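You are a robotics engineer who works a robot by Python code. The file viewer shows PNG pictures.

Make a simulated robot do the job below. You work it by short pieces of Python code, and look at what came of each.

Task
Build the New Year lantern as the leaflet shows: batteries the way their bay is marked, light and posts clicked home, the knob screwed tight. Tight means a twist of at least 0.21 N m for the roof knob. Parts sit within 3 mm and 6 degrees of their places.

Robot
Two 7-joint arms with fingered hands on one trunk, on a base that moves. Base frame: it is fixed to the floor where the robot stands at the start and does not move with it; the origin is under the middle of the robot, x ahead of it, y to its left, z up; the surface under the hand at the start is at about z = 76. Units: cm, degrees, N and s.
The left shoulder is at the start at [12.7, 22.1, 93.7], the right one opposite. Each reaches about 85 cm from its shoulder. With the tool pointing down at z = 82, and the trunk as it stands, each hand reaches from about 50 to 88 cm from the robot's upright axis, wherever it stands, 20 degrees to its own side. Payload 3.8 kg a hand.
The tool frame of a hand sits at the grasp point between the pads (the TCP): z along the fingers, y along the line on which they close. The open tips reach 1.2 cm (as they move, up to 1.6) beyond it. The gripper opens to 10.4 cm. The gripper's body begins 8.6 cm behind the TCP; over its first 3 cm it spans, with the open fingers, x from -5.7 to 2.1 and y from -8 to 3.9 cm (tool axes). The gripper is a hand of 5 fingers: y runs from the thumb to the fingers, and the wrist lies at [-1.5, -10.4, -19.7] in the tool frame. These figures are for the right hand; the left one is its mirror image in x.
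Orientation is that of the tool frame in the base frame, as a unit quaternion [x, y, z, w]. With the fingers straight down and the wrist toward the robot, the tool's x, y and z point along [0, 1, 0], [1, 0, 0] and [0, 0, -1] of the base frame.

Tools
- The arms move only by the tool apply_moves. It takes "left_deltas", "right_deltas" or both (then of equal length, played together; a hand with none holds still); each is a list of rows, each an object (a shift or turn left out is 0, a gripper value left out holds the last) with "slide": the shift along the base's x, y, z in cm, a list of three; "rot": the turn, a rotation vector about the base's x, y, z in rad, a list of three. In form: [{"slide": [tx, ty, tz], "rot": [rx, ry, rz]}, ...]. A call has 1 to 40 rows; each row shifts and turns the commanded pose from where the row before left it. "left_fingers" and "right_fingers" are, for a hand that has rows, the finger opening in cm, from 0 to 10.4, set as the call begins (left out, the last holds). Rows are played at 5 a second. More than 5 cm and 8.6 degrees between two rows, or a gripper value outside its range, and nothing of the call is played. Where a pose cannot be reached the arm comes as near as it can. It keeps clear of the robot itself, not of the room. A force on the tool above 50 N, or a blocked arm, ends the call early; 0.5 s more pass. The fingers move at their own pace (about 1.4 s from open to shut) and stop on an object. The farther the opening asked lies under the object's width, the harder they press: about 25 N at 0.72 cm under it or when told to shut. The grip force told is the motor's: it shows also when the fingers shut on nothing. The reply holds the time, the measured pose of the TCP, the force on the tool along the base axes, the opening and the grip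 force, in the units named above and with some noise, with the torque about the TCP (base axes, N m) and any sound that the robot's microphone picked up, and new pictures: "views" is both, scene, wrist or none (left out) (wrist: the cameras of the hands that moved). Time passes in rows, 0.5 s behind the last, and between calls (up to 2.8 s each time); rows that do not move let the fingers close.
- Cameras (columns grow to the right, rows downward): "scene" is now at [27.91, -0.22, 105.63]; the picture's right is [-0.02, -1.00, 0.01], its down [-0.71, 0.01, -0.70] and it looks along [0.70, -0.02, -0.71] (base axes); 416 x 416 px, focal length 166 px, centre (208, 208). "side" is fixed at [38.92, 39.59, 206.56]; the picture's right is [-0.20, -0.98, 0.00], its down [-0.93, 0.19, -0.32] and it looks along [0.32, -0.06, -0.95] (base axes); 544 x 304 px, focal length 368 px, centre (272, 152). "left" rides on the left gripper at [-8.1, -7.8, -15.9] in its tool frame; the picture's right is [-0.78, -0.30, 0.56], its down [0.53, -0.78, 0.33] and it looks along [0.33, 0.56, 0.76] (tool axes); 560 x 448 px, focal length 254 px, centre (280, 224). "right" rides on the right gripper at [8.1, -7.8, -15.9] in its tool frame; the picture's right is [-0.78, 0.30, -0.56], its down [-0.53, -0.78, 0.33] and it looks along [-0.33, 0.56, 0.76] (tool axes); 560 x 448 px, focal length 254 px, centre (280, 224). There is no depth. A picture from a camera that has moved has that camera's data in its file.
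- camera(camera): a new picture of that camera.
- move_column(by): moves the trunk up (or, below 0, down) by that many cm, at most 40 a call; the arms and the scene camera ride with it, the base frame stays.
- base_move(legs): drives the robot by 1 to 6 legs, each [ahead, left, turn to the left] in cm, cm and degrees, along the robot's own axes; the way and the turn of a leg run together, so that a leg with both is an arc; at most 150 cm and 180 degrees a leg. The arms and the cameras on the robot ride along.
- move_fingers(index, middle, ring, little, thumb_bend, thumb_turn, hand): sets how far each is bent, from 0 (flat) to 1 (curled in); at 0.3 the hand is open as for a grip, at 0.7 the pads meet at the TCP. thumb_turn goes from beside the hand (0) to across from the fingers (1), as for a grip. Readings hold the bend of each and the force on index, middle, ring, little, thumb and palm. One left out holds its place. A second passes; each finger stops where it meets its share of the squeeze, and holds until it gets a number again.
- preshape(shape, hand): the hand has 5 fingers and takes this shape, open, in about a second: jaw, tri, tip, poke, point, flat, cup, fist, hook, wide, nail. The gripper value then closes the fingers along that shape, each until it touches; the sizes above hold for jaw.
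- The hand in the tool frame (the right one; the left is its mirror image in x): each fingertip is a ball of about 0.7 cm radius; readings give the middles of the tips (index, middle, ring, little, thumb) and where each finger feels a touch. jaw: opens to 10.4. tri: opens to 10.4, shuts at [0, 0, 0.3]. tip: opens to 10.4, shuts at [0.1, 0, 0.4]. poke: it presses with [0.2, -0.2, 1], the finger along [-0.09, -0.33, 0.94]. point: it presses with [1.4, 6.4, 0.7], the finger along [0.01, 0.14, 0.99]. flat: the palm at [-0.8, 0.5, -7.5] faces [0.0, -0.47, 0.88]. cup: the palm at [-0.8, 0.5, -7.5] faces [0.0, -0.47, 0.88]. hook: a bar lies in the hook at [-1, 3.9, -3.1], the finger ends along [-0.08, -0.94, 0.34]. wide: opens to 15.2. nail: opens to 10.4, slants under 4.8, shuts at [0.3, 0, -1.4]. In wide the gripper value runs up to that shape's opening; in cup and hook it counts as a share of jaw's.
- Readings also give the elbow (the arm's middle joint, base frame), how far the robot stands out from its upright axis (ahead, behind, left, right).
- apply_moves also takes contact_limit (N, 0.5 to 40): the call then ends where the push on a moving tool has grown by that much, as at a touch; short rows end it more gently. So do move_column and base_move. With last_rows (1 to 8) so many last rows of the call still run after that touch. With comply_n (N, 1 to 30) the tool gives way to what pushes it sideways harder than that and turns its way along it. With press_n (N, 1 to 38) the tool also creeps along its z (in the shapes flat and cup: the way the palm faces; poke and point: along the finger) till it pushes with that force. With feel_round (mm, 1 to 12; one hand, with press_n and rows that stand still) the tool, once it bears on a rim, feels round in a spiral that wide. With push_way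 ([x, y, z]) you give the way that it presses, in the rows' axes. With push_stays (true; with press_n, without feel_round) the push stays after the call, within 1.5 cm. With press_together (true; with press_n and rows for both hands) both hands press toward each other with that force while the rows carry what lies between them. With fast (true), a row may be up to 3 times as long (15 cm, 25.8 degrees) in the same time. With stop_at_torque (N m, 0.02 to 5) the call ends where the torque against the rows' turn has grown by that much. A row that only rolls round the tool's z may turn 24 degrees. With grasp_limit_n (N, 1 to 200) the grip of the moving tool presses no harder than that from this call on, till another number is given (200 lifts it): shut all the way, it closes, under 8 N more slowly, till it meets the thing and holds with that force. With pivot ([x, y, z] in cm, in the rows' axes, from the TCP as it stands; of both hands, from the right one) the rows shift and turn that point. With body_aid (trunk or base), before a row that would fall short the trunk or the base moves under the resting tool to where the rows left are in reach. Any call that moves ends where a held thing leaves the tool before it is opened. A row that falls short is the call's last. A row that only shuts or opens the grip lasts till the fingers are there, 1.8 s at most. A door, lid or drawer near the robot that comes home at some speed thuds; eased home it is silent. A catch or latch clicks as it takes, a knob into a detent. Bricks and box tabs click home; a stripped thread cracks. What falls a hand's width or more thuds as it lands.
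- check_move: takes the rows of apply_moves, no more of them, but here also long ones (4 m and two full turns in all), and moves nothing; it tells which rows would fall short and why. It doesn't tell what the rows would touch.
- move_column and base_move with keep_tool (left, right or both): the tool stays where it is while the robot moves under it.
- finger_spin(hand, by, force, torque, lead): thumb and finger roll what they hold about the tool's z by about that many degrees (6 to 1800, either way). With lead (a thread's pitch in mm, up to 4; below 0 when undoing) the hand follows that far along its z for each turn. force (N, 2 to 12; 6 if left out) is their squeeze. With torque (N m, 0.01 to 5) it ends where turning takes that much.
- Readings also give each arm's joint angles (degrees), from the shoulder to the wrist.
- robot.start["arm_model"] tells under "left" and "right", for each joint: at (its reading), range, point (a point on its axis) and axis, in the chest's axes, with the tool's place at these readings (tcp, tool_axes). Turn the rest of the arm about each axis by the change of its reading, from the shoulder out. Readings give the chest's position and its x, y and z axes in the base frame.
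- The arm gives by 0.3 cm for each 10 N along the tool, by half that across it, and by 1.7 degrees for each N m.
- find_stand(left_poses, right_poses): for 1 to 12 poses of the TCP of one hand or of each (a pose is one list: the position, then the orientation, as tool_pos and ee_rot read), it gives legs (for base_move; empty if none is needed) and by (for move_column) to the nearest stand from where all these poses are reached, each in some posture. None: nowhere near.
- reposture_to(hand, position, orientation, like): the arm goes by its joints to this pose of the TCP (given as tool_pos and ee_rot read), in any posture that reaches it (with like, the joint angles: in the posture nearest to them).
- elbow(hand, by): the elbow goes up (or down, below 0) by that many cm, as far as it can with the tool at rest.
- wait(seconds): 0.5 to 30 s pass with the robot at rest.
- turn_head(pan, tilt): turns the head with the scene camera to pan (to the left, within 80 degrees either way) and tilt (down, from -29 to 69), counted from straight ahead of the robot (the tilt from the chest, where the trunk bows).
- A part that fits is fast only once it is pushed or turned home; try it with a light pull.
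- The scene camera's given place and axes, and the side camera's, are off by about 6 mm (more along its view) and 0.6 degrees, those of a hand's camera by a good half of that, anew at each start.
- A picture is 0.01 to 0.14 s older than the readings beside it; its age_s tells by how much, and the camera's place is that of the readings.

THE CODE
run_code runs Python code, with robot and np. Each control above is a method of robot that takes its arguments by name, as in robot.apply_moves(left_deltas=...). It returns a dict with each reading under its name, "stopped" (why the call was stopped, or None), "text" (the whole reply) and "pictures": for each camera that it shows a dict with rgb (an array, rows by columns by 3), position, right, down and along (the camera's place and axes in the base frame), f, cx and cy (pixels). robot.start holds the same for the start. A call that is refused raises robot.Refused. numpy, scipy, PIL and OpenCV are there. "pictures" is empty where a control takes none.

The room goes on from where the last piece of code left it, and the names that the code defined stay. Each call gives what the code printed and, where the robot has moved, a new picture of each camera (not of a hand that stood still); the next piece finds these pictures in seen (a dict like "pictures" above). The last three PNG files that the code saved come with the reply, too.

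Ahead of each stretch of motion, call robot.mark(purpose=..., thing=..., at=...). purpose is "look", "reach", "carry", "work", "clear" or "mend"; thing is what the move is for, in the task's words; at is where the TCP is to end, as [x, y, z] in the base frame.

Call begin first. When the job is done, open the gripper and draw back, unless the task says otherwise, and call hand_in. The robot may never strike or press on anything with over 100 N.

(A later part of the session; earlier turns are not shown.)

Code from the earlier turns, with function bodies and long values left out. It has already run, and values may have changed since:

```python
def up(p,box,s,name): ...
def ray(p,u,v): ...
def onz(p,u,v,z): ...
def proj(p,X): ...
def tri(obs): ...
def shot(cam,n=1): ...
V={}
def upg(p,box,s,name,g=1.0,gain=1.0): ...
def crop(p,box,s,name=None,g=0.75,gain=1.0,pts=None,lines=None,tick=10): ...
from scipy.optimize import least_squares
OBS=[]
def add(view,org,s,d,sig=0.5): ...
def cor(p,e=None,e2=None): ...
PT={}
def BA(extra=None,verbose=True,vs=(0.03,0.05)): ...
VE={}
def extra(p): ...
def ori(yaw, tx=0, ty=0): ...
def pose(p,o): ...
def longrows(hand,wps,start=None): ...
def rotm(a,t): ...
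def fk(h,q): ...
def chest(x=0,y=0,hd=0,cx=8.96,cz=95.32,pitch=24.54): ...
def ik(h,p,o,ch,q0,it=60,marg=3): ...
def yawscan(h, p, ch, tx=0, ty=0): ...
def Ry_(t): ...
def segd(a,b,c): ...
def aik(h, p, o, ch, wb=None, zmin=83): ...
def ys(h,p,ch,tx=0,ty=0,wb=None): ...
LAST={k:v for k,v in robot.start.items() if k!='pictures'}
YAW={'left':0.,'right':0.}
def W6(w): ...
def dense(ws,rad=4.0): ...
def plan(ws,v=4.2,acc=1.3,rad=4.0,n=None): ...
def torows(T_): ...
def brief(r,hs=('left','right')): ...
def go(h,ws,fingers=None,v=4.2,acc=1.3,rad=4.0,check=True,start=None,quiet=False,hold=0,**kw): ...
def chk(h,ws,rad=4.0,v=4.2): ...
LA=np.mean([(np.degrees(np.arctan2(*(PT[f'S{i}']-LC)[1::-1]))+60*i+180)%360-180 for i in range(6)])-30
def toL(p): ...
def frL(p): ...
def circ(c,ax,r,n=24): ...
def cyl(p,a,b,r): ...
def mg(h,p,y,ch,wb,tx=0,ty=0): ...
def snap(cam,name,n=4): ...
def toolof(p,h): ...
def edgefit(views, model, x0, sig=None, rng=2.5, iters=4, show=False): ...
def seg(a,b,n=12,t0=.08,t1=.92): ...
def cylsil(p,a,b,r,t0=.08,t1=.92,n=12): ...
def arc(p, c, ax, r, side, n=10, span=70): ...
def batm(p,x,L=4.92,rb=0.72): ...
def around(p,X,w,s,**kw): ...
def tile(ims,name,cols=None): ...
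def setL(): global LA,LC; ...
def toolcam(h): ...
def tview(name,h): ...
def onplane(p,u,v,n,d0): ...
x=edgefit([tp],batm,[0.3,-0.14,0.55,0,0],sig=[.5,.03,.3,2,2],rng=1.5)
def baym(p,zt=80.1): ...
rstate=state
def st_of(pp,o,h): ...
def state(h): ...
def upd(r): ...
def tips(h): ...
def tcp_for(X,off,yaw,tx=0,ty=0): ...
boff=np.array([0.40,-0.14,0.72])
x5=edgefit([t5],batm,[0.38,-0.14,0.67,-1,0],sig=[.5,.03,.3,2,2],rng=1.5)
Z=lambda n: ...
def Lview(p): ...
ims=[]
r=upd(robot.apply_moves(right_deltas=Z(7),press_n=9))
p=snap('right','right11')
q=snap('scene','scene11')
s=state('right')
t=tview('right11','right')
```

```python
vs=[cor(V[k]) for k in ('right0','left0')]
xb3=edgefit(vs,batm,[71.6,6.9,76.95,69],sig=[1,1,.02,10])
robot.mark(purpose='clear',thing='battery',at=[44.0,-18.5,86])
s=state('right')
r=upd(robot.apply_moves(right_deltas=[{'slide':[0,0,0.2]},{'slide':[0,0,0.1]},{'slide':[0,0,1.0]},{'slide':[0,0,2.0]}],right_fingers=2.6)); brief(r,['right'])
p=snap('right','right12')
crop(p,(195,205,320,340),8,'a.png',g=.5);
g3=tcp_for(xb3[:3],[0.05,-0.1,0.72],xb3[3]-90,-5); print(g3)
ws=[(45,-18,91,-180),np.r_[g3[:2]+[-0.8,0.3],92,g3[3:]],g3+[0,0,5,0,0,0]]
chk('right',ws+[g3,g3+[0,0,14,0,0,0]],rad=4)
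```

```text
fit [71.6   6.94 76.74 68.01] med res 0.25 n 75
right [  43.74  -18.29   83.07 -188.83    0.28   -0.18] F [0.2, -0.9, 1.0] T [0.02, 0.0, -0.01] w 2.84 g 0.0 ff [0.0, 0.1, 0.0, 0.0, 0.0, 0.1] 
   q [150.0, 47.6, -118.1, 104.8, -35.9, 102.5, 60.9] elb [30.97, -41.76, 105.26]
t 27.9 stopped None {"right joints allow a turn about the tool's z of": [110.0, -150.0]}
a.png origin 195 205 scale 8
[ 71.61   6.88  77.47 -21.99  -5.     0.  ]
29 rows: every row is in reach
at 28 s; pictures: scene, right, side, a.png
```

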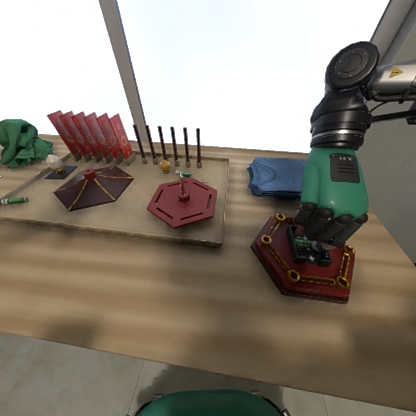

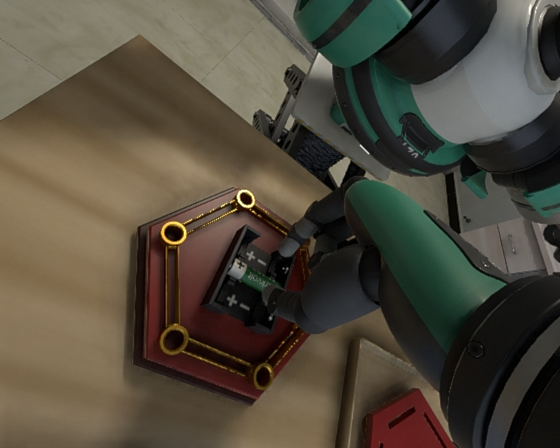

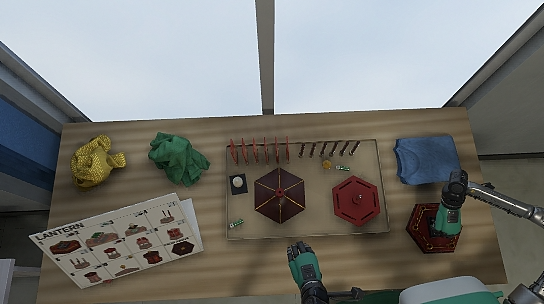

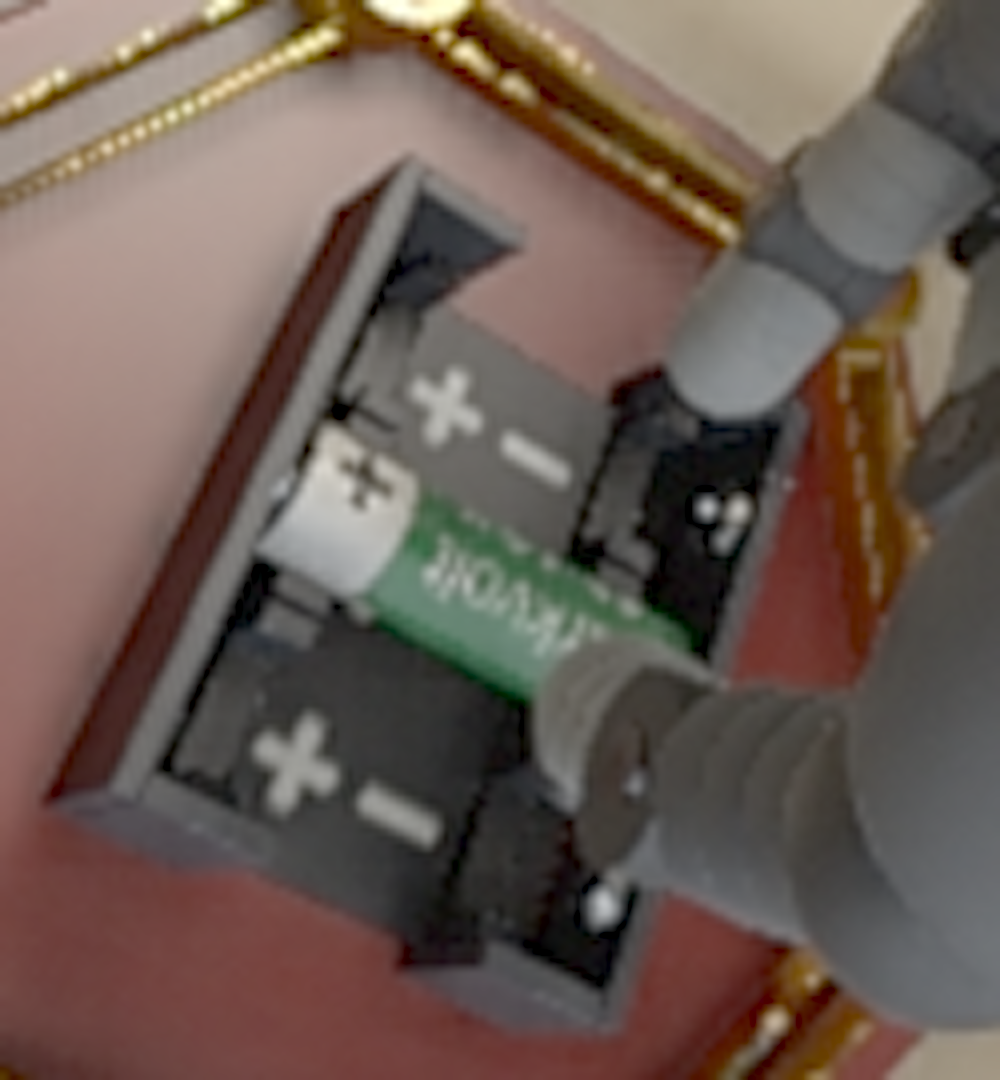

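```python
cstate=state
def state(h): return (cstate(h)+rstate(h))/2
robot.mark(purpose='reach',thing='battery',at=[71.6,6.9,77.8])
g3=tcp_for([71.55,6.93,76.97],[0.05,-0.12,0.82],-21.5,-3); print(g3)
ws=[(45,-18,91,-180),np.r_[g3[:2]+[-1.0,0.4],92,g3[3:]],g3+[-0.3,0.1,3,0,0,0]]
r=go('right',ws,rad=[4,3],v=4.6)
p=snap('right','right13'); l=snap('left','left13')
xb3=edgefit([p],batm,[71.55,6.93,76.97,68.5],sig=[1,1,.001,10])
tile([around(p,xb3[:3],45,8,lines=batm(p,xb3),pts=proj(p,tips('right')[[0,4]])),around(l,[74,6,81],45,8)],'a.png',2)
```

```text
[ 71.6    6.86  77.8  -21.5   -3.     0.  ]
right [ 71.76   6.88  80.72 -21.51  -3.02   0.01] F [0.1, -0.6, 0.4] T [-0.01, 0.01, 0.01] w 2.9 g 0.1 ff [0.0, 0.0, 0.0, 0.1, 0.0, 0.1] 
   q [125.0, -4.2, -95.3, 55.3, -117.5, 84.8, -97.8] elb [40.96, -17.26, 98.72]
t 33.9 stopped None {"right joints allow a turn about the tool's z of": [20.0, -60.0]}
fit [71.65  7.06 76.97 68.26] med res 0.18 n 31
at 34 s; pictures: scene, right, side, a.png
```

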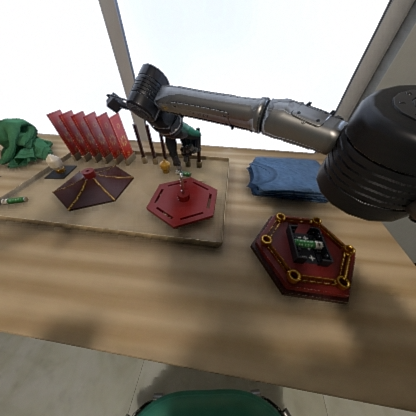

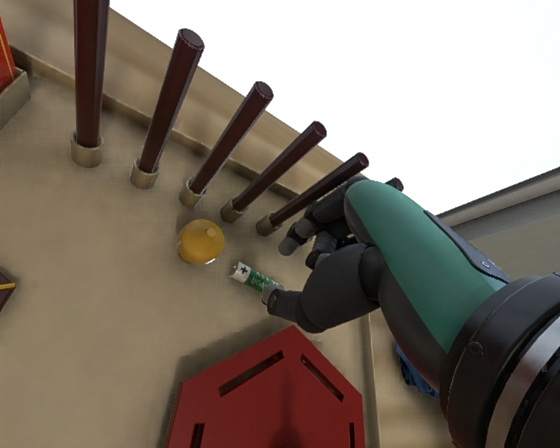

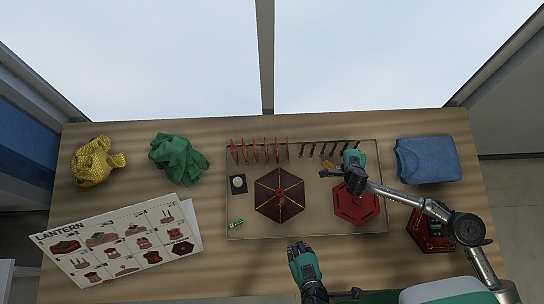

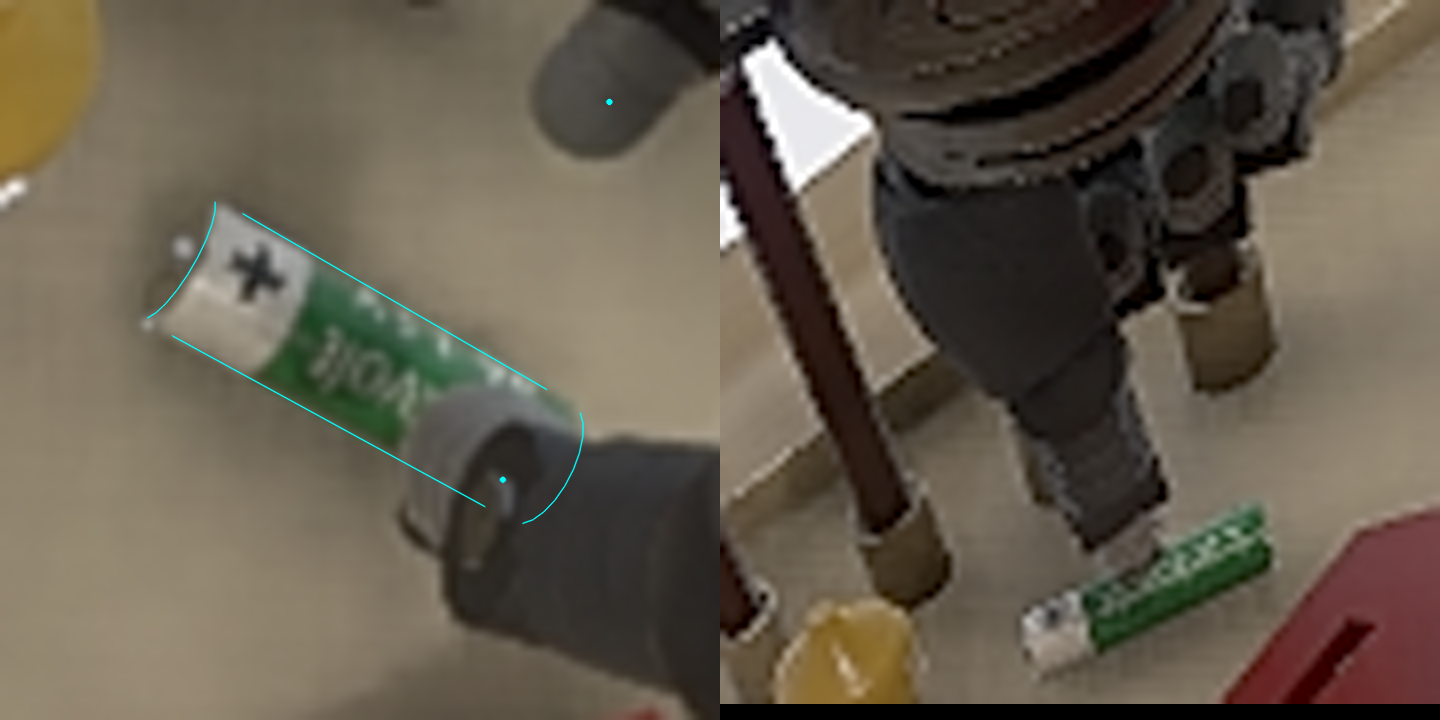

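```python
g3=tcp_for(xb3[:3],[0.05,-0.12,0.80],-21.7,-3); print(g3,cstate('right'),rstate('right'))
r=go('right',[g3],start=cstate('right'),v=1.2,acc=0.6,contact_limit=6)
r=upd(robot.apply_moves(right_deltas=Z(4),right_fingers=0.0,grasp_limit_n=10)); brief(r,['right']); print(LAST['right_fingertips'])
p=snap('right','right14'); t=tview('right14','right')
around(t,x5[:3],45,8,name='a.png',lines=batm(t,x5));
```

```text
[ 71.7    6.99  77.78 -21.7   -3.     0.  ] [ 71.79   6.97  80.75 -21.58  -2.98   0.02] [ 71.73   6.78  80.69 -21.44  -3.05   0.  ]
right [ 71.44   6.73  77.87 -21.57  -3.02   0.02] F [-0.4, -0.3, -0.3] T [0.02, 0.02, 0.02] w 2.9 g 0.0 ff [0.1, 0.0, 0.0, 0.1, 0.0, 0.1] 
   q [120.7, -3.2, -93.7, 57.6, -122.3, 84.9, -96.0] elb [41.47, -17.51, 96.57]
t 35.7 stopped None {"right joints allow a turn about the tool's z of": [30.0, -60.0]}
right [ 71.43   6.72  77.92 -21.57  -3.01   0.02] F [0.2, -0.3, 1.2] T [0.0, 0.01, 0.02] w 0.9 g 9.9 ff [8.5, 0.1, 0.1, 0.0, 8.6, 0.1] 
   q [120.7, -3.2, -93.7, 57.5, -122.3, 84.9, -96.1] elb [41.47, -17.51, 96.57]
t 37.9 stopped None {'left_mean force': [-0.12, -0.06, 0.16], 'right_mean force': [-0.11, -0.07, 0.56], 'right_touch': [[0.14, 0.6, 0.53], None, None, None, [0.0, -0.61, 0.52]], "right joints allow a turn about the tool's z of": [30.0, -60.0]}
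[[0.1, 0.96, 0.42], [-0.91, -0.31, -5.55], [-2.41, -0.7, -6.24], [-3.54, -0.65, -7.0], [0.03, -1.24, 0.31]]
a.png origin 229 225 scale 8
at 38 s; pictures: scene, right, side, a.png
```

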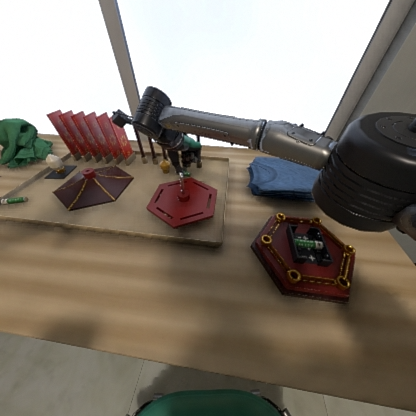

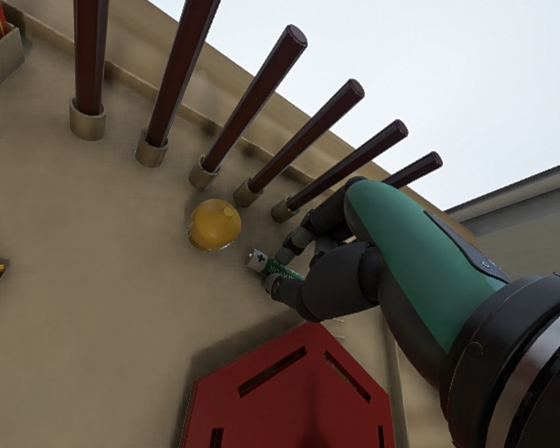

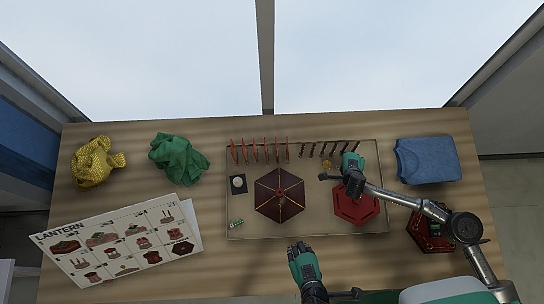

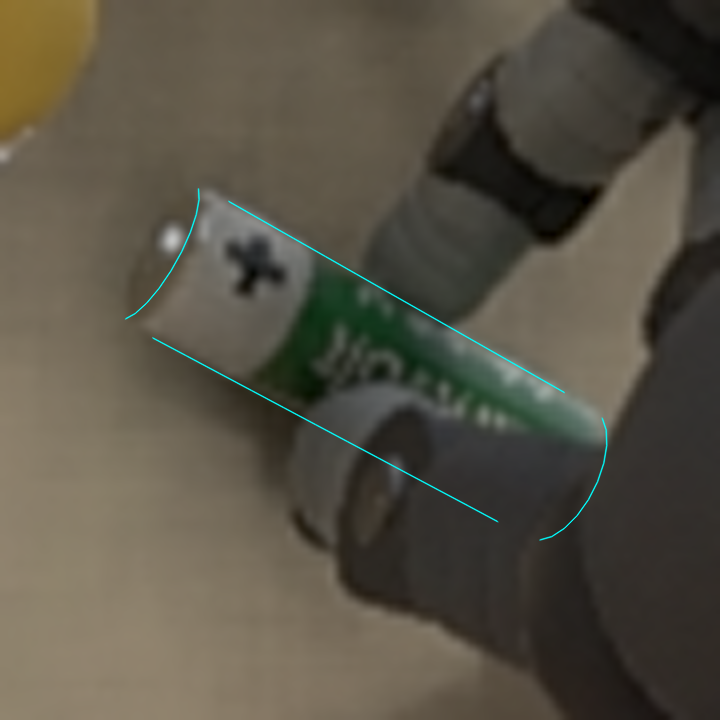

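```python
CMD={'right':state('right'),'left':state('left')}
def go(h,ws,fingers=None,v=4.2,acc=1.3,rad=4.0,check=True,quiet=False,hold=0,blend=0.5,**kw):
    ws=[W6(w) for w in ws]
    T_=plan([CMD[h]]+ws,v,acc,rad); rows=torows(T_)+[{'slide':[0,0,0]}]*hold
    if check:
        c=robot.check_move(**{h+'_deltas':rows[:40]})
        if 'every row is in reach' not in c['text']: raise RuntimeError(c['text'])
    for i in range(0,len(rows),40):
        a={h+'_deltas':rows[i:i+40]}
        if fingers is not None: a[h+'_fingers']=float(fingers)
        YAW[h]=T_[min(i+40,len(T_)-1),3]
        r=upd(robot.apply_moves(**a,**kw))
        if r['stopped']: break
    s=state(h)
    if r['stopped'] or 'press_n' in kw or 'comply_n' in kw: CMD[h]=unload(h,s)
    else:
        CMD[h]=ws[-1].copy(); err=s-CMD[h]
        if not quiet: print('err',err)
        if hold>=2 and np.linalg.norm(LAST[h+'_contact_force'])<3: CMD[h]+=blend*err
    if not quiet: brief(r,(h,))
    return r
def unload(h,s):
    F=np.array(LAST[h+'_contact_force']); s=s.copy()
    if np.linalg.norm(F)>2: s[:3]-=F*np.array([.015,.015,.03])
    return s
def mv(h,rows,fingers=None,quiet=False,**kw):
    a={h+'_deltas':[r_ if isinstance(r_,dict) else {'slide':[float(x) for x in r_]} for r_ in rows]}
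    if fingers is not None: a[h+'_fingers']=float(fingers)
    r=upd(robot.apply_moves(**a,**kw))
    if r['stopped'] or 'press_n' in kw or 'comply_n' in kw or any('rot' in x for x in a[h+'_deltas']): CMD[h]=unload(h,state(h))
    else: CMD[h][:3]+=np.sum([x.get('slide',[0,0,0]) for x in a[h+'_deltas']],0)
    if not quiet: brief(r,(h,))
    return r
O3=[0,0,0]
def brief(r,hs=('left','right')):
    for h in hs:
        print(h,state(h),'F',LAST[h+'_contact_force'],'mean',r.get(h+'_mean force'),'T',LAST[h+'_torque'],'w',LAST[h+'_grip_width'],'g',LAST[h+'_grip_force'],'ff',LAST[h+'_finger forces'],'\n   q',LAST[h+'_joint angles'],'elb',LAST[h+'_elbow'],'touch',r.get(h+'_touch'))
    known=set(robot.start.keys())
    ex={k:v for k,v in r.items() if k not in known and not any(t in k for t in ('mean force','_touch','joints allow','stopped in'))}
    print('t',r.get('time'),'stopped',r.get('stopped'),ex if ex else '')
boff=np.array([0.22,-0.12,0.82])
w=tcp_for(frL([2.18,0,82.5]),boff,LA-180,-20); print(w)
c=CMD['right']
ws=[c+[-1.0,0.4,13.5,0,0,0],np.r_[w[:2],91,-178,-18,0],w]
chk('right',ws+[w+[0,0,-3.2,0,0,0]])
robot.mark(purpose='carry',thing='battery',at=[46.3,-19.0,80.1])
r=go('right',ws,rad=[3,4],v=4.6,hold=2)
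p=snap('right','right15'); t=tview('right15','right'); q=snap('scene','scene15')
x=edgefit([t],batm,[0.22,-0.12,0.82,-1,0],sig=[.5,.03,.3,2,2],rng=1.5); print(LAST['right_fingertips'])
tile([around(t,x[:3],45,8,lines=batm(t,x),g=.6),around(p,frL([0,0,79]),120,3,pts=proj(p,[PT[k] for k in PT if k[0] in 'SM']))],'a.png',2)
```

```text
[  46.49  -19.     83.31 -189.16  -20.      0.  ]
27 rows: right hand would fall short: row 14, 15, 16, 17, 18, 19, 20, 21, 22, 23, 24, 25 (row 14: the arm would meet the robot's body; short by 1.5 cm and 7.0 degrees; another posture of the arm reaches the last pose; with body_aid the robot looks for a place from which the rows are in reach) [  58.08   -6.35   91.2  -102.26  -10.74    0.01]
Traceback (most recent call last):
  File "code37", line 48, in <module>
    r=go('right',ws,rad=[3,4],v=4.6,hold=2)
  File "code37", line 8, in go
    if 'every row is in reach' not in c['text']: raise RuntimeError(c['text'])
                                                 ^^^^^^^^^^^^^^^^^^^^^^^^^^^^^
RuntimeError: right hand would fall short: row 14, 15, 16, 17, 18, 19, 20, 21, 22, 23, 24 (row 14: the arm would meet the robot's body; short by 0.3 cm and 1.0 degrees; another posture of the arm reaches the last pose; with body_aid the robot looks for a place from which the rows are in reach)
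right fingertips at the last pose, as now bent (base frame): [[45.4, -18.8, 83.1], [48.8, -18.4, 88.2], [49.7, -16.9, 88.9], [50.0, -15.8, 89.4], [47.5, -19.1, 82.5]]
at 38 s; pictures: scene, side
```

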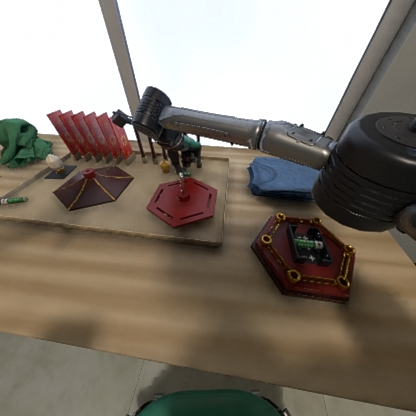

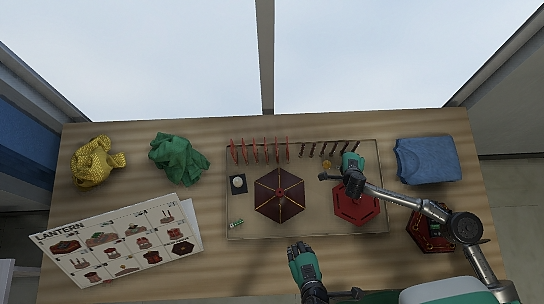

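```python
c=CMD['right']
for mid in [(56,-12,91,-85,0,0),(54,-14,89,-90,-3,0)]:
    ws=[c+[-1.0,0.4,13,0,0,0],mid,np.r_[w[:2],88,-175,-12,0],w]
    chk('right',ws+[w+[0,0,-3.2,0,0,0]],rad=[3,8,4,1])
```

```text
27 rows: right hand would fall short: row 21 (row 21: joint 3, 6 at its end (1 is at the shoulder); short by 0.4 cm and 4.0 degrees; another posture of the arm reaches the last pose; with body_aid the robot looks for a place from which the rows are in reach) [  48.83  -17.27   88.74 -152.8    -9.04    0.  ]
27 rows: right hand would fall short: row 21 (row 21: joint 3, 6 at its end (1 is at the shoulder); short by 0.3 cm and 3.0 degrees; another posture of the arm reaches the last pose; with body_aid the robot looks for a place from which the rows are in reach) [  48.45  -17.69   88.26 -152.8    -9.65    0.  ]
at 38 s; pictures: scene, side
```

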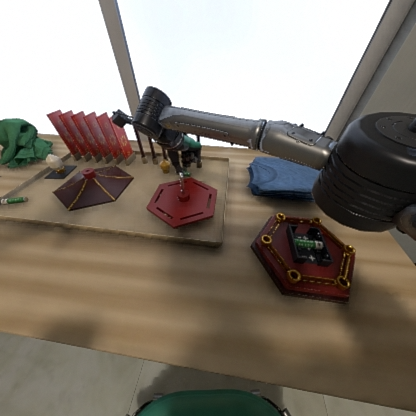

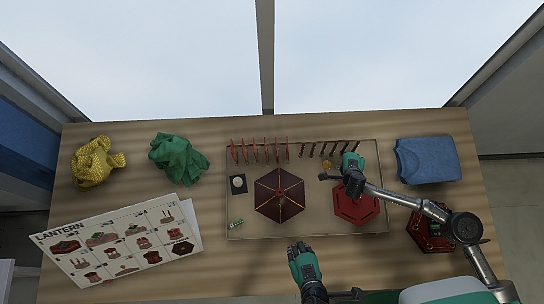

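```python
ws=[c+[-1.0,0.4,13,0,0,0],(55,-11,89.5,-85,2,0),np.r_[w[:2],86,-178,0,0],w]
chk('right',ws+[w+[0,0,-3.2,0,0,0]],rad=[3,8,4,1])
r=go('right',ws,rad=[3,8,4],v=4.6,hold=2)
p=snap('right','right15'); t=tview('right15','right'); q=snap('scene','scene15')
x=edgefit([t],batm,[0.22,-0.12,0.82,-1,0],sig=[.5,.03,.3,2,2],rng=1.5); print(LAST['right_fingertips'])
tile([around(t,x[:3],45,8,lines=batm(t,x),g=.6),around(p,frL([0,0,79]),120,3,pts=proj(p,[PT[k] for k in PT if k[0] in 'SM']))],'a.png',2)
```

```text
28 rows: every row is in reach 
err [ 0.02 -0.09 -0.13 -0.11  0.04  0.23]
right [  46.51  -19.08   83.18 -189.27  -19.96    0.23] F [-0.3, -0.7, -1.1] mean [-0.04, 0.39, -0.1] T [0.01, 0.03, -0.02] w 1.05 g 9.7 ff [7.9, 0.1, 0.1, 0.0, 7.6, 0.0] 
   q [147.8, 32.8, -132.6, 82.4, -18.8, 115.3, 47.1] elb [35.38, -36.07, 105.94] touch [[0.06, 0.56, 0.6], None, None, None, [-0.01, -0.65, 0.46]]
t 44.0 stopped None 
fit [ 0.33 -0.11  0.77 -3.24 -2.92] med res 0.13 n 25
[[0.1, 0.96, 0.42], [-0.82, -0.2, -5.91], [-2.46, -0.39, -6.66], [-3.66, -0.55, -7.01], [0.01, -1.18, 0.18]]
at 44 s; pictures: scene, right, side, a.png
```

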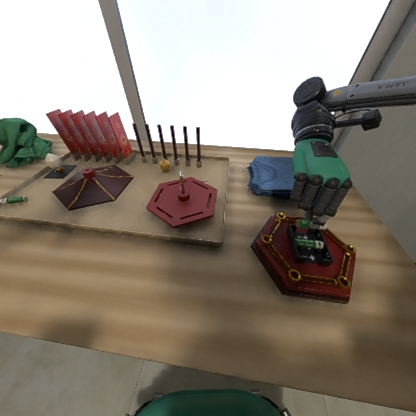

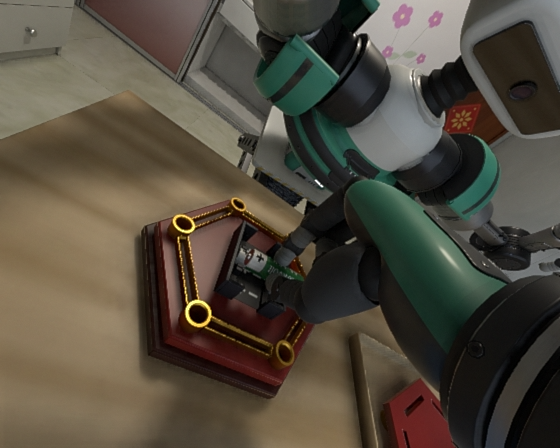

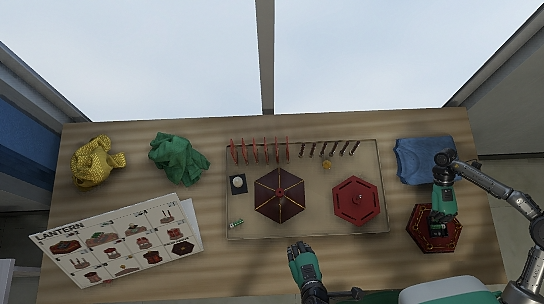

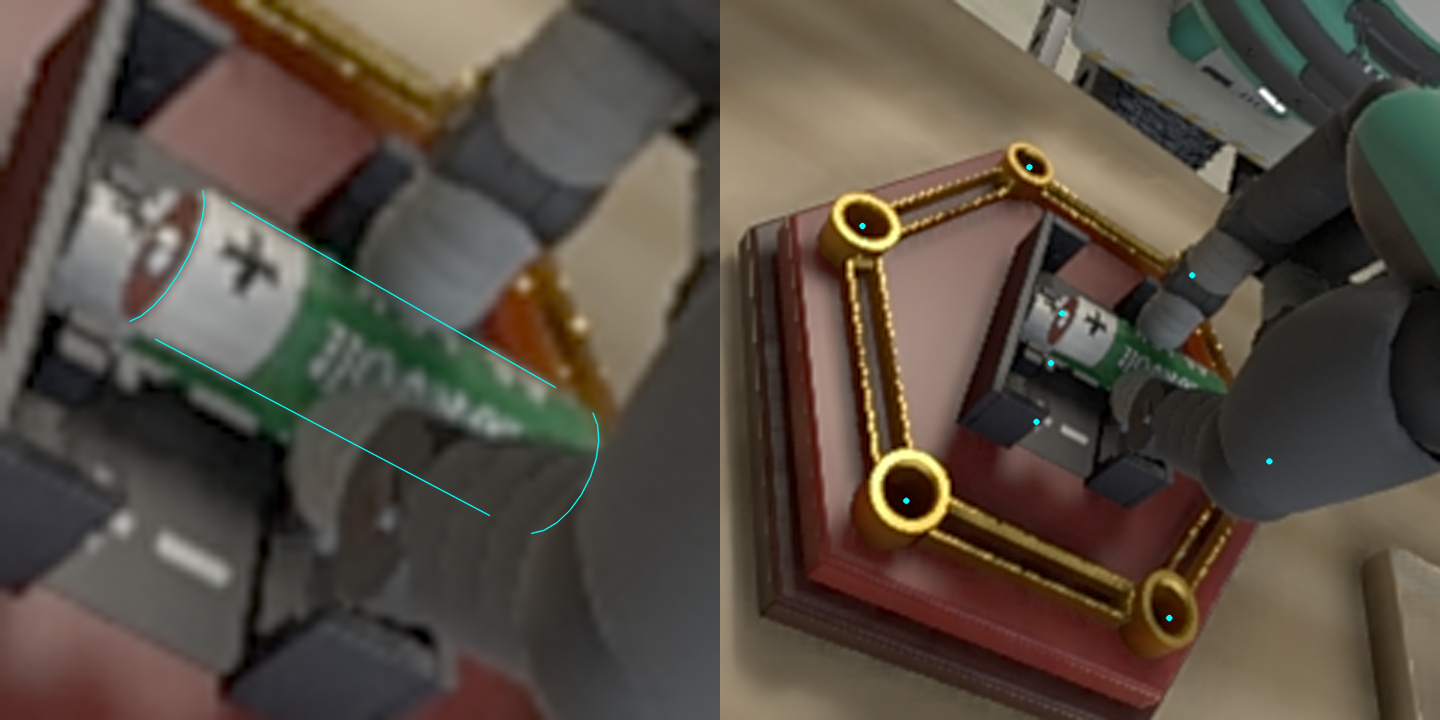

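```python
from scipy.ndimage import map_coordinates,gaussian_filter
RO,RI=0.87,0.60
def ringfit(p,X,ro=None,ri=None,search=6,free=False):
    # centre of a bright gold ring: template search then edge fit; returns pixel centre, score
    ro=ro or RO; ri=ri or RI
    im=p['f32']; gold=gaussian_filter(np.sqrt(np.clip(im[...,1]*0.8+im[...,0]*0.4-im[...,2]*0.9,0,None)),0.5)
    sm=lambda q:map_coordinates(gold,[q[...,1]-.5,q[...,0]-.5],order=1,mode='nearest')
    C=lambda r:proj(p,circ(X,[0,0,1],r,36)[:-1])
    a,b,c,d=C(ri*.72),C(ri+(ro-ri)*.3),C(ri+(ro-ri)*.7),C(ro*1.2)
    def score(o): 
        o=np.asarray(o)[...,None,:]; m=(sm(b+o)+sm(c+o))/2
        return np.mean(np.tanh((m-sm(a+o))/5)+0.4*np.tanh((m-sm(d+o))/5),-1)
    g=np.stack(np.meshgrid(*[np.arange(-search,search+.1,.25)]*2),-1).reshape(-1,2); sc=score(g); o=g[sc.argmax()]
    t=np.linspace(0,1,25)
    for it in range(3):
        # inner edge: dark hole to bright rim
        A,B=C(ri*.6)+o,C(ri+(ro-ri)*.6)+o; q=A[:,None]+t[None,:,None]*(B-A)[:,None]; pr=sm(q); gr=np.clip(np.diff(pr,axis=1),0,None)**3; tt=(t[1:]+t[:-1])/2
        w=pr.max(1)-pr[:,:8].min(1); te=(gr*tt).sum(1)/(gr.sum(1)+1e-9); E=A+te[:,None]*(B-A)
        c0=proj(p,X); base=C(ri)-c0; tg=np.roll(base,-1,0)-np.roll(base,1,0); n=np.stack([tg[:,1],-tg[:,0]],1); n/=np.linalg.norm(n,axis=1)[:,None]
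        f=lambda x:np.sum((c0+x[:2]+base*x[2]-E)*n,1)*np.clip(w/5,0,1)
        s=least_squares(f,[*o,1.],loss='cauchy',f_scale=.3); o=s.x[:2]
    return c0+o,sc.max(),s.x[2]*ri,np.median(np.abs(s.fun))
ims=[]
for v in ('right5','right6','right7','right11','right12','right15'):
    p=cor(V[v])
    for i in range(4):
        c,sc,ri,res=ringfit(p,PT[f'S{i}']); print(v,i,c-proj(p,PT[f'S{i}']),round(sc,2),round(ri,3),round(res,2))
        o=c-proj(p,PT[f'S{i}'])
        ims.append(around(p,PT[f'S{i}'],19,6,lines=[proj(p,circ(PT[f'S{i}'],[0,0,1],r_))+o for r_ in (RI,RO)]))
tile(ims,'a.png',6)
```

```text
right5 0 [0.24 0.4 ] 0.87 0.592 0.16
right5 1 [-0.04 -0.07] 0.99 0.605 0.11
right5 2 [0.68 0.2 ] 1.22 0.625 0.18
right5 3 [ 0.46 -0.25] 1.0 0.573 0.2
right6 0 [ 0.41 -1.62] 0.89 0.592 0.17
right6 1 [ 0.66 -2.06] 1.03 0.616 0.12
right6 2 [ 1.38 -1.14] 1.22 0.636 0.14
right6 3 [ 0.81 -1.2 ] 1.1 0.581 0.18
right7 0 [0.92 0.03] 0.85 0.595 0.21
right7 1 [ 1.38 -0.55] 1.03 0.618 0.08
right7 2 [2.2  0.36] 1.22 0.638 0.16
right7 3 [1.39 0.04] 1.12 0.596 0.23
right11 0 [ 0.38 -2.  ] 0.85 0.604 0.26
right11 1 [ 0.25 -3.06] 1.03 0.614 0.12
right11 2 [ 1.13 -2.21] 1.19 0.646 0.16
right11 3 [ 0.77 -2.09] 1.14 0.6 0.24
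right12 0 [ 0.49 -1.46] 0.88 0.592 0.12
right12 1 [ 1.07 -1.9 ] 1.02 0.607 0.08
right12 2 [ 1.54 -0.77] 1.22 0.634 0.14
right12 3 [ 0.95 -1.04] 1.02 0.574 0.17
right15 0 [ 0.12 -2.61] 0.83 0.575 0.14
right15 1 [ 1.63 -3.43] 1.25 0.622 0.12
right15 2 [ 1.56 -1.78] 1.15 0.61 0.22
right15 3 [ 0.54 -1.76] 0.87 0.569 0.15
at 44 s; pictures: a.png
```

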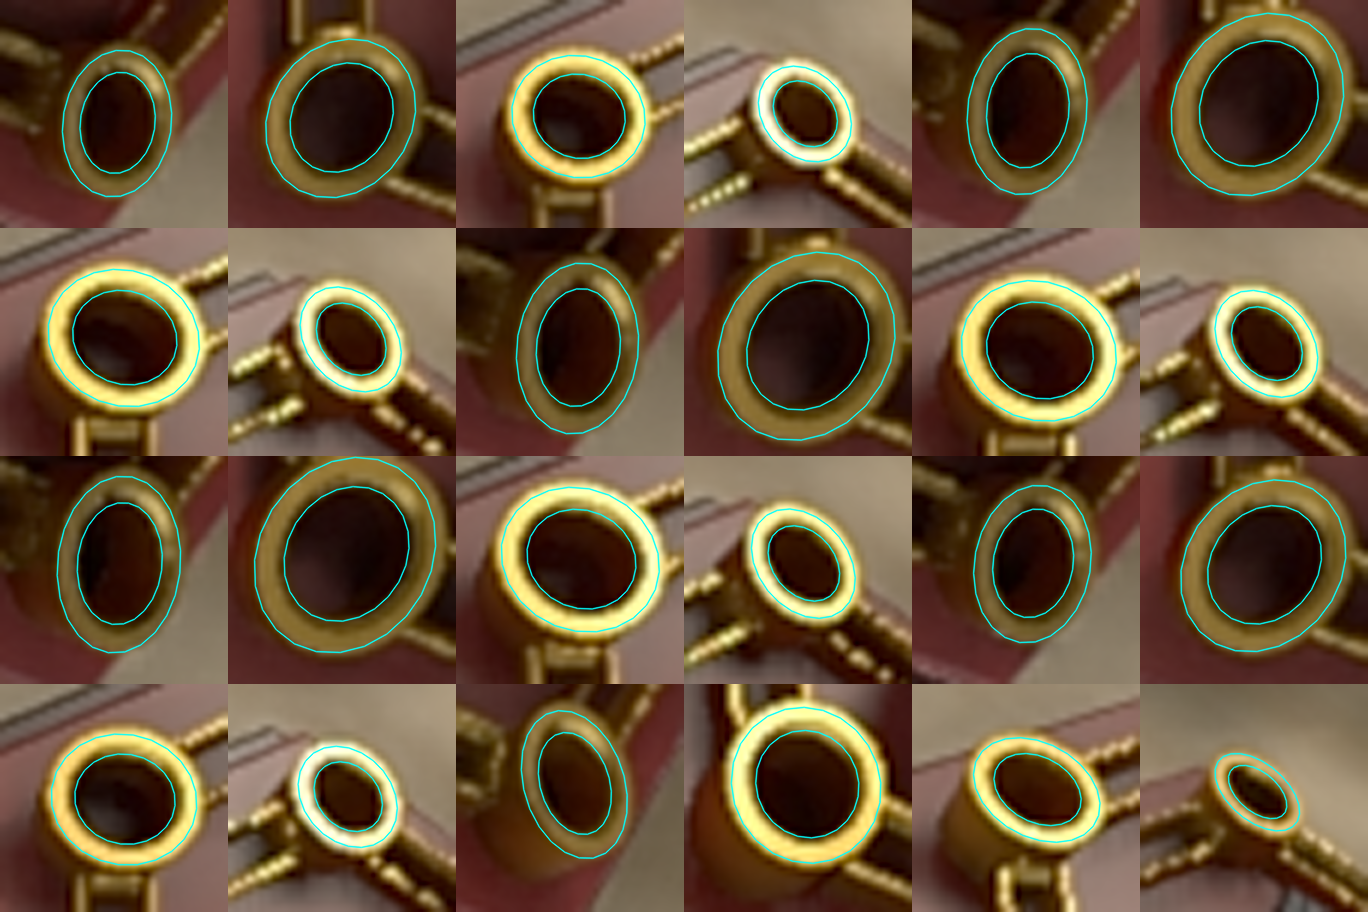

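```python
RO=0.9
OBS[:]=[o for o in OBS if not(o[0]=='right5' and o[1][0]=='S')]
for v in ('right5','right6','right7','right9','right10','right11','right12','right15'):
    p=cor(V[v])
    for i in range(4):
        c,sc,ri,res=ringfit(p,PT[f'S{i}']); OBS.append((v,f'S{i}',c[0],c[1],0.25))
extra0=extra
def hexres(P_,sg):
    P_=np.array(P_); c=P_.mean(0); zc=(P_[:,0]-c[0])+1j*(P_[:,1]-c[1]); k=np.exp(-1j*np.pi/3*np.arange(6)); m=np.mean(zc/k); e=(zc-m*k)/sg
    return list(e.real)+list(e.imag)
def extra(p): return extra0(p)+hexres([p[f'S{i}'] for i in range(6)],.005)+hexres([p[f'T{i}'] for i in range(6)],.01)+hexres([p[f'R{i}'] for i in range(6)],.03)+list((np.array([p[f'S{i}'][2] for i in range(6)])-p['S0'][2])/.005)
s=BA(extra,vs=(0.07,0.08)); setL()
for k,v in VE.items(): print(k,v)
for k in ['BFL','BFR','BNR','Mf','Mm','Mn','S0','S2']: print(k,toL(PT[k]))
for k in ['b2p','b3p','T4','T5','P1','P6','Rh','Lfr']: print(k,PT[k])
print(proj(toolcam('right'),[0.11,2.2,0.31]),'seen 287.4 246')
def vtool(name,h):
    # tool pose as this picture shows it (after the view's own correction)
    q=cor(V[name],np.zeros(6),VE[name]); return st_of(*toolof(q,h),h)
print(vtool('right15','right'),CMD['right'])
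t=tview('right15','right'); x=edgefit([t],batm,[0.33,-0.1,0.77,-1,0],sig=[.5,.03,.3,1.5,1.5],rng=1.5)
s=vtool('right15','right'); print(toL(s[:3]+ori(*s[3:]).apply(x[:3])))
t=tview('right11','right'); x_=edgefit([t],batm,[0.28,-0.14,0.7,-1,0],sig=[.5,.03,.3,1.5,1.5],rng=1.5)
s=vtool('right11','right'); print('seated one',toL(s[:3]+ori(*s[3:]).apply(x_[:3])))
p=Lview(cor(V['right12'],None,VE['right12'])); edgefit([p],batm,[0,0,79.4,-90],sig=[.05,.3,.3,1],rng=1.5)
```

```text
side [-0.07 -0.07 -0.72  0.17 -0.17 -0.07]
scene [-0.56 -0.06 -0.78 -0.09 -0.1  -0.01]
left [ 0.16 -0.27 -0.33  0.1   0.05 -0.18]
right [-0.39 -0.01 -0.32 -0.33 -0.01  0.26]
rms 0.26128117078055796
bad []
LC [ 44.13 -18.82  79.6 ] LA -9.087986061798052
left0 [ 0.02 -0.03 -0.01  0.01  0.01 -0.02]
right0 [-0.03 -0.05  0.03  0.03 -0.05 -0.03]
scene0 [-0.02 -0.   -0.01 -0.   -0.   -0.  ]
side0 [-0.   -0.   -0.01  0.01 -0.01 -0.  ]
right1 [ 0.03  0.04 -0.07 -0.02  0.07  0.04]
right5 [ 0.01 -0.05  0.05  0.02 -0.02  0.05]
right10 [ 0.03 -0.04  0.13  0.03  0.01 -0.01]
right11 [ 0.    0.09  0.   -0.03 -0.01 -0.01]
right12 [-0.02  0.01 -0.07 -0.03 -0.01  0.01]
right15 [-0.    0.01 -0.07 -0.03  0.04 -0.  ]
right6 [-0.01  0.02 -0.04 -0.03  0.    0.01]
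right7 [-0.04 -0.06 -0.05  0.03 -0.03 -0.02]
right9 [-0.01  0.04  0.12 -0.   -0.   -0.  ]
BFL [ 3.54  2.89 80.46]
BFR [ 3.63 -2.74 80.32]
BNR [-3.63 -2.86 80.38]
Mf [ 2.16 -0.65 78.5 ]
Mm [-0.03 -0.66 78.5 ]
Mn [-2.18 -0.68 78.5 ]
S0 [ 6.48  3.74 79.6 ]
S2 [-0.   -7.48 79.6 ]
b2p [62.66 18.99 77.83]
b3p [72.09  8.68 77.66]
T4 [55.38 14.2  78.18]
T5 [64.49 12.74 78.16]
P1 [79.38 20.79 88.69]
P6 [76.38  2.09 88.68]
Rh [66.28 31.66 81.48]
Lfr [76.74 42.54 76.62]
[286.61 245.6 ] seen 287.4 246
[  46.59  -19.04   83.18 -189.28  -19.99    0.11] [  46.5   -19.04   83.24 -189.21  -19.98    0.11]
fit [ 0.37 -0.1   0.71 -0.92  2.72] med res 0.11 n 22
[ 2.31 -0.21 82.48]
fit [ 0.23 -0.13  0.63 -0.99 -1.58] med res 0.1 n 25
seated one [-0.05  0.07 79.48]
fit [ -0.13   0.15  79.32 -89.35] med res 0.09 n 27
at 44 s; pictures: none, as the robot has not moved
```

```python
d=frL([-0.14,0.28,-1.2])-frL([0,0,0]); c=CMD['right']
r=go('right',[c+np.r_[d,0,0,0],c+np.r_[d,0,0,0]+[0,0,-0.85,0,0,0]],v=0.8,acc=0.5,rad=.4,contact_limit=5)
robot.mark(purpose='work',thing='battery',at=[46.4,-18.7,80.2])
r=mv('right',Z(10),press_n=9,push_way=[0,0,-1])
p=snap('right','right16'); t=tview('right16','right'); q=snap('scene','scene16')
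s=state('right'); print(toL(s[:3]+ori(*s[3:]).apply(x[:3])))
tile([around(t,x[:3],45,8,lines=batm(t,x),g=.6),around(q,frL([0,0,79.6]),30,12,g=.5,lines=batm(q,np.r_[frL([2.18,0.08,79.5]),LA-90]))],'a.png',2)
```

```text
right [  46.32  -18.75   81.31 -189.2   -19.9     0.07] F [1.1, -1.7, 1.7] mean None T [0.07, 0.01, 0.01] w 1.05 g 9.4 ff [8.8, 0.0, 0.0, 0.1, 8.3, 0.0] 
   q [143.5, 34.5, -128.9, 83.3, -22.0, 113.8, 48.6] elb [35.64, -36.58, 104.65] touch [[0.0, 0.59, 0.46], None, None, None, [-0.01, -0.69, 0.48]]
t 45.8 stopped stopped in row 4 (right hand): the force on the tool changed by as much as was asked; the commanded pose now lies on the row's line, as far along as the tool got 
right [  46.35  -18.78   81.04 -189.21  -19.76   -0.07] F [2.7, -2.9, 8.4] mean [2.25, -2.19, 6.43] T [0.05, -0.03, 0.02] w 1.07 g 10.5 ff [10.8, 0.0, 0.0, 0.0, 10.8, 0.0] 
   q [143.1, 34.6, -128.9, 83.3, -22.4, 113.6, 48.4] elb [35.82, -36.9, 104.35] touch [[-0.02, 0.56, 0.48], None, None, None, [-0.02, -0.75, 0.55]]
t 48.0 stopped None 
[ 2.04  0.01 80.34]
at 48 s; pictures: scene, right, side, a.png
```

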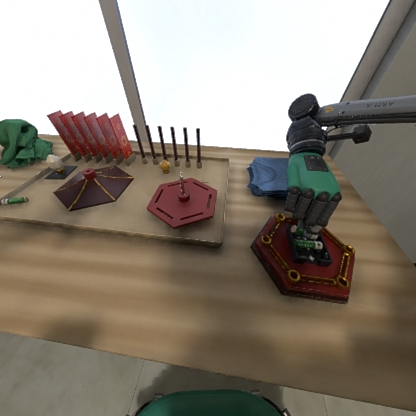

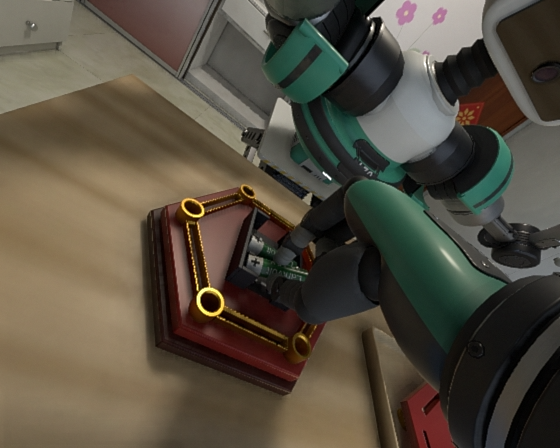

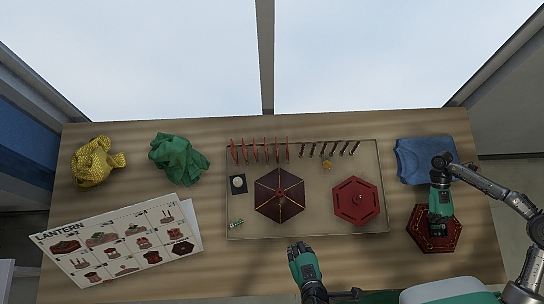

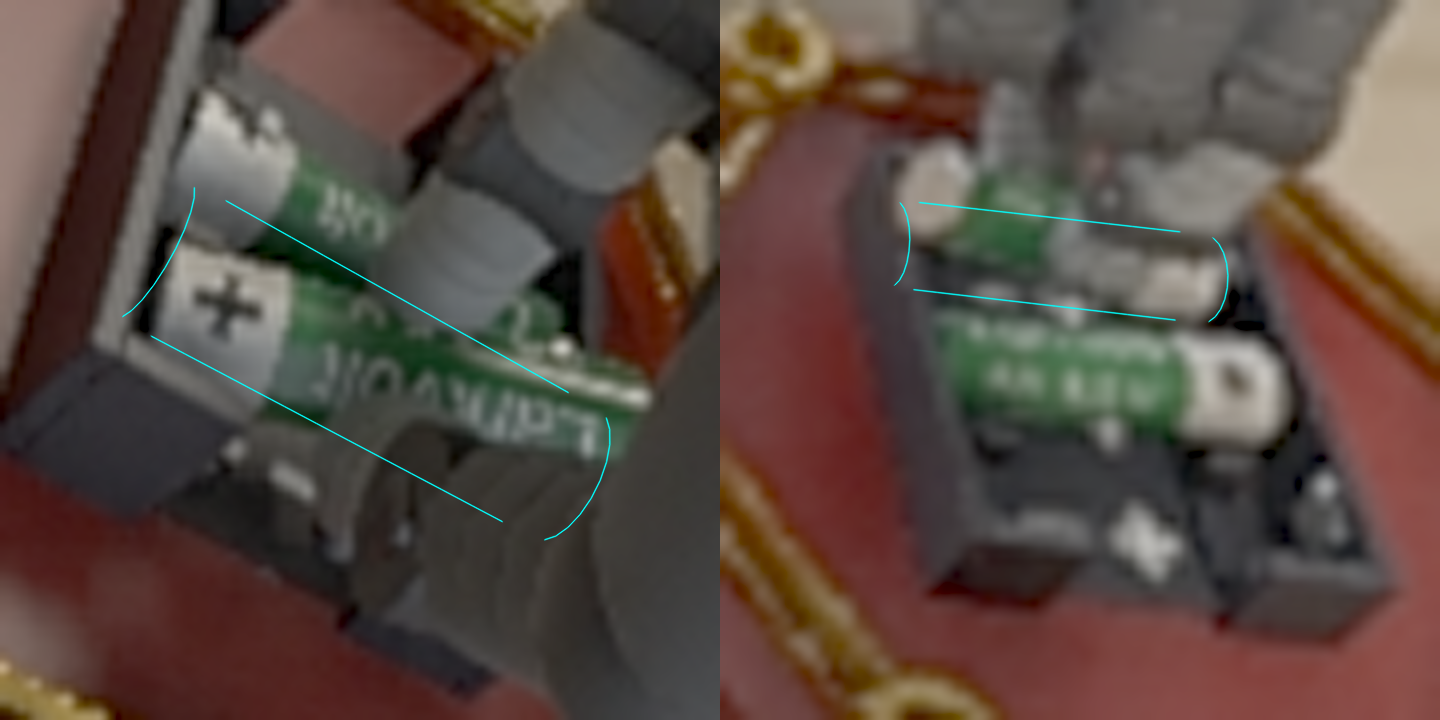

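```python
for v in ('right16',):
    p=cor(V[v])
    for i in range(4):
        c,sc,ri,res=ringfit(p,PT[f'S{i}']); OBS.append((v,f'S{i}',c[0],c[1],0.25))
s=BA(extra,vs=(0.07,0.08),verbose=False); setL()
def LV(v): return Lview(cor(V[v],None,VE.get(v,np.zeros(6))))
def wallm(p,x):
    yr,yri,yl,yli,zt=x
    return [proj(p,seg((-3.2,yr,zt),(3.2,yr,zt),16)),proj(p,seg((-3.2,yri,zt),(3.2,yri,zt),16))]
xw=edgefit([LV(v) for v in ('right5','right11','right12','right15','right16')],wallm,[-2.88,-2.65,2.9,2.65,80.38],sig=[.3,.3,.3,.3,.3],rng=1.2)
def wallm2(p,x):
    yl,yli,zt=x
    return [proj(p,seg((-3.3,y_,zt),(-1.0,y_,zt),8)) for y_ in (yl,yli)]+[proj(p,seg((2.0,y_,zt),(3.3,y_,zt),8)) for y_ in (yl,yli)]
xw2=edgefit([LV(v) for v in ('right12',)],wallm2,[2.9,2.65,xw[4]],sig=[.3,.3,.001],rng=1.2)
def baym2(p):
    zt=xw[4]; return [proj(p,seg((-3.6,y_,zt),(3.6,y_,zt),2,0,1)) for y_ in (xw[0],xw[1],xw2[0],xw2[1])]
p=LV('right16'); q=Lview(cor(V['scene16']))
xb=edgefit([p],batm,[2.15,0.3,80.3,-90,-20],sig=[.05,.4,.4,2,8],rng=2.5)
p12=LV('right12')
tile([around(p,[2,0,80],45,8,lines=batm(p,xb)+baym2(p),g=.6),around(q,[1,0,80],24,15,g=.5,lines=batm(q,xb)+baym2(q)),around(p12,[0,0,80],55,6,lines=baym2(p12)+batm(p12,[0,0.1,79.5,-90]),g=.55)],'a.png',2)
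```

```text
LC [ 44.14 -18.82  79.67] LA -9.03441141059065
fit [-2.86 -2.59  2.9   2.65 80.33] med res 0.11 n 156
fit [ 3.01  2.72 80.33] med res 0.08 n 25
fit [  2.15   0.16  80.34 -90.68 -18.99] med res 0.1 n 21
at 48 s; pictures: a.png
```

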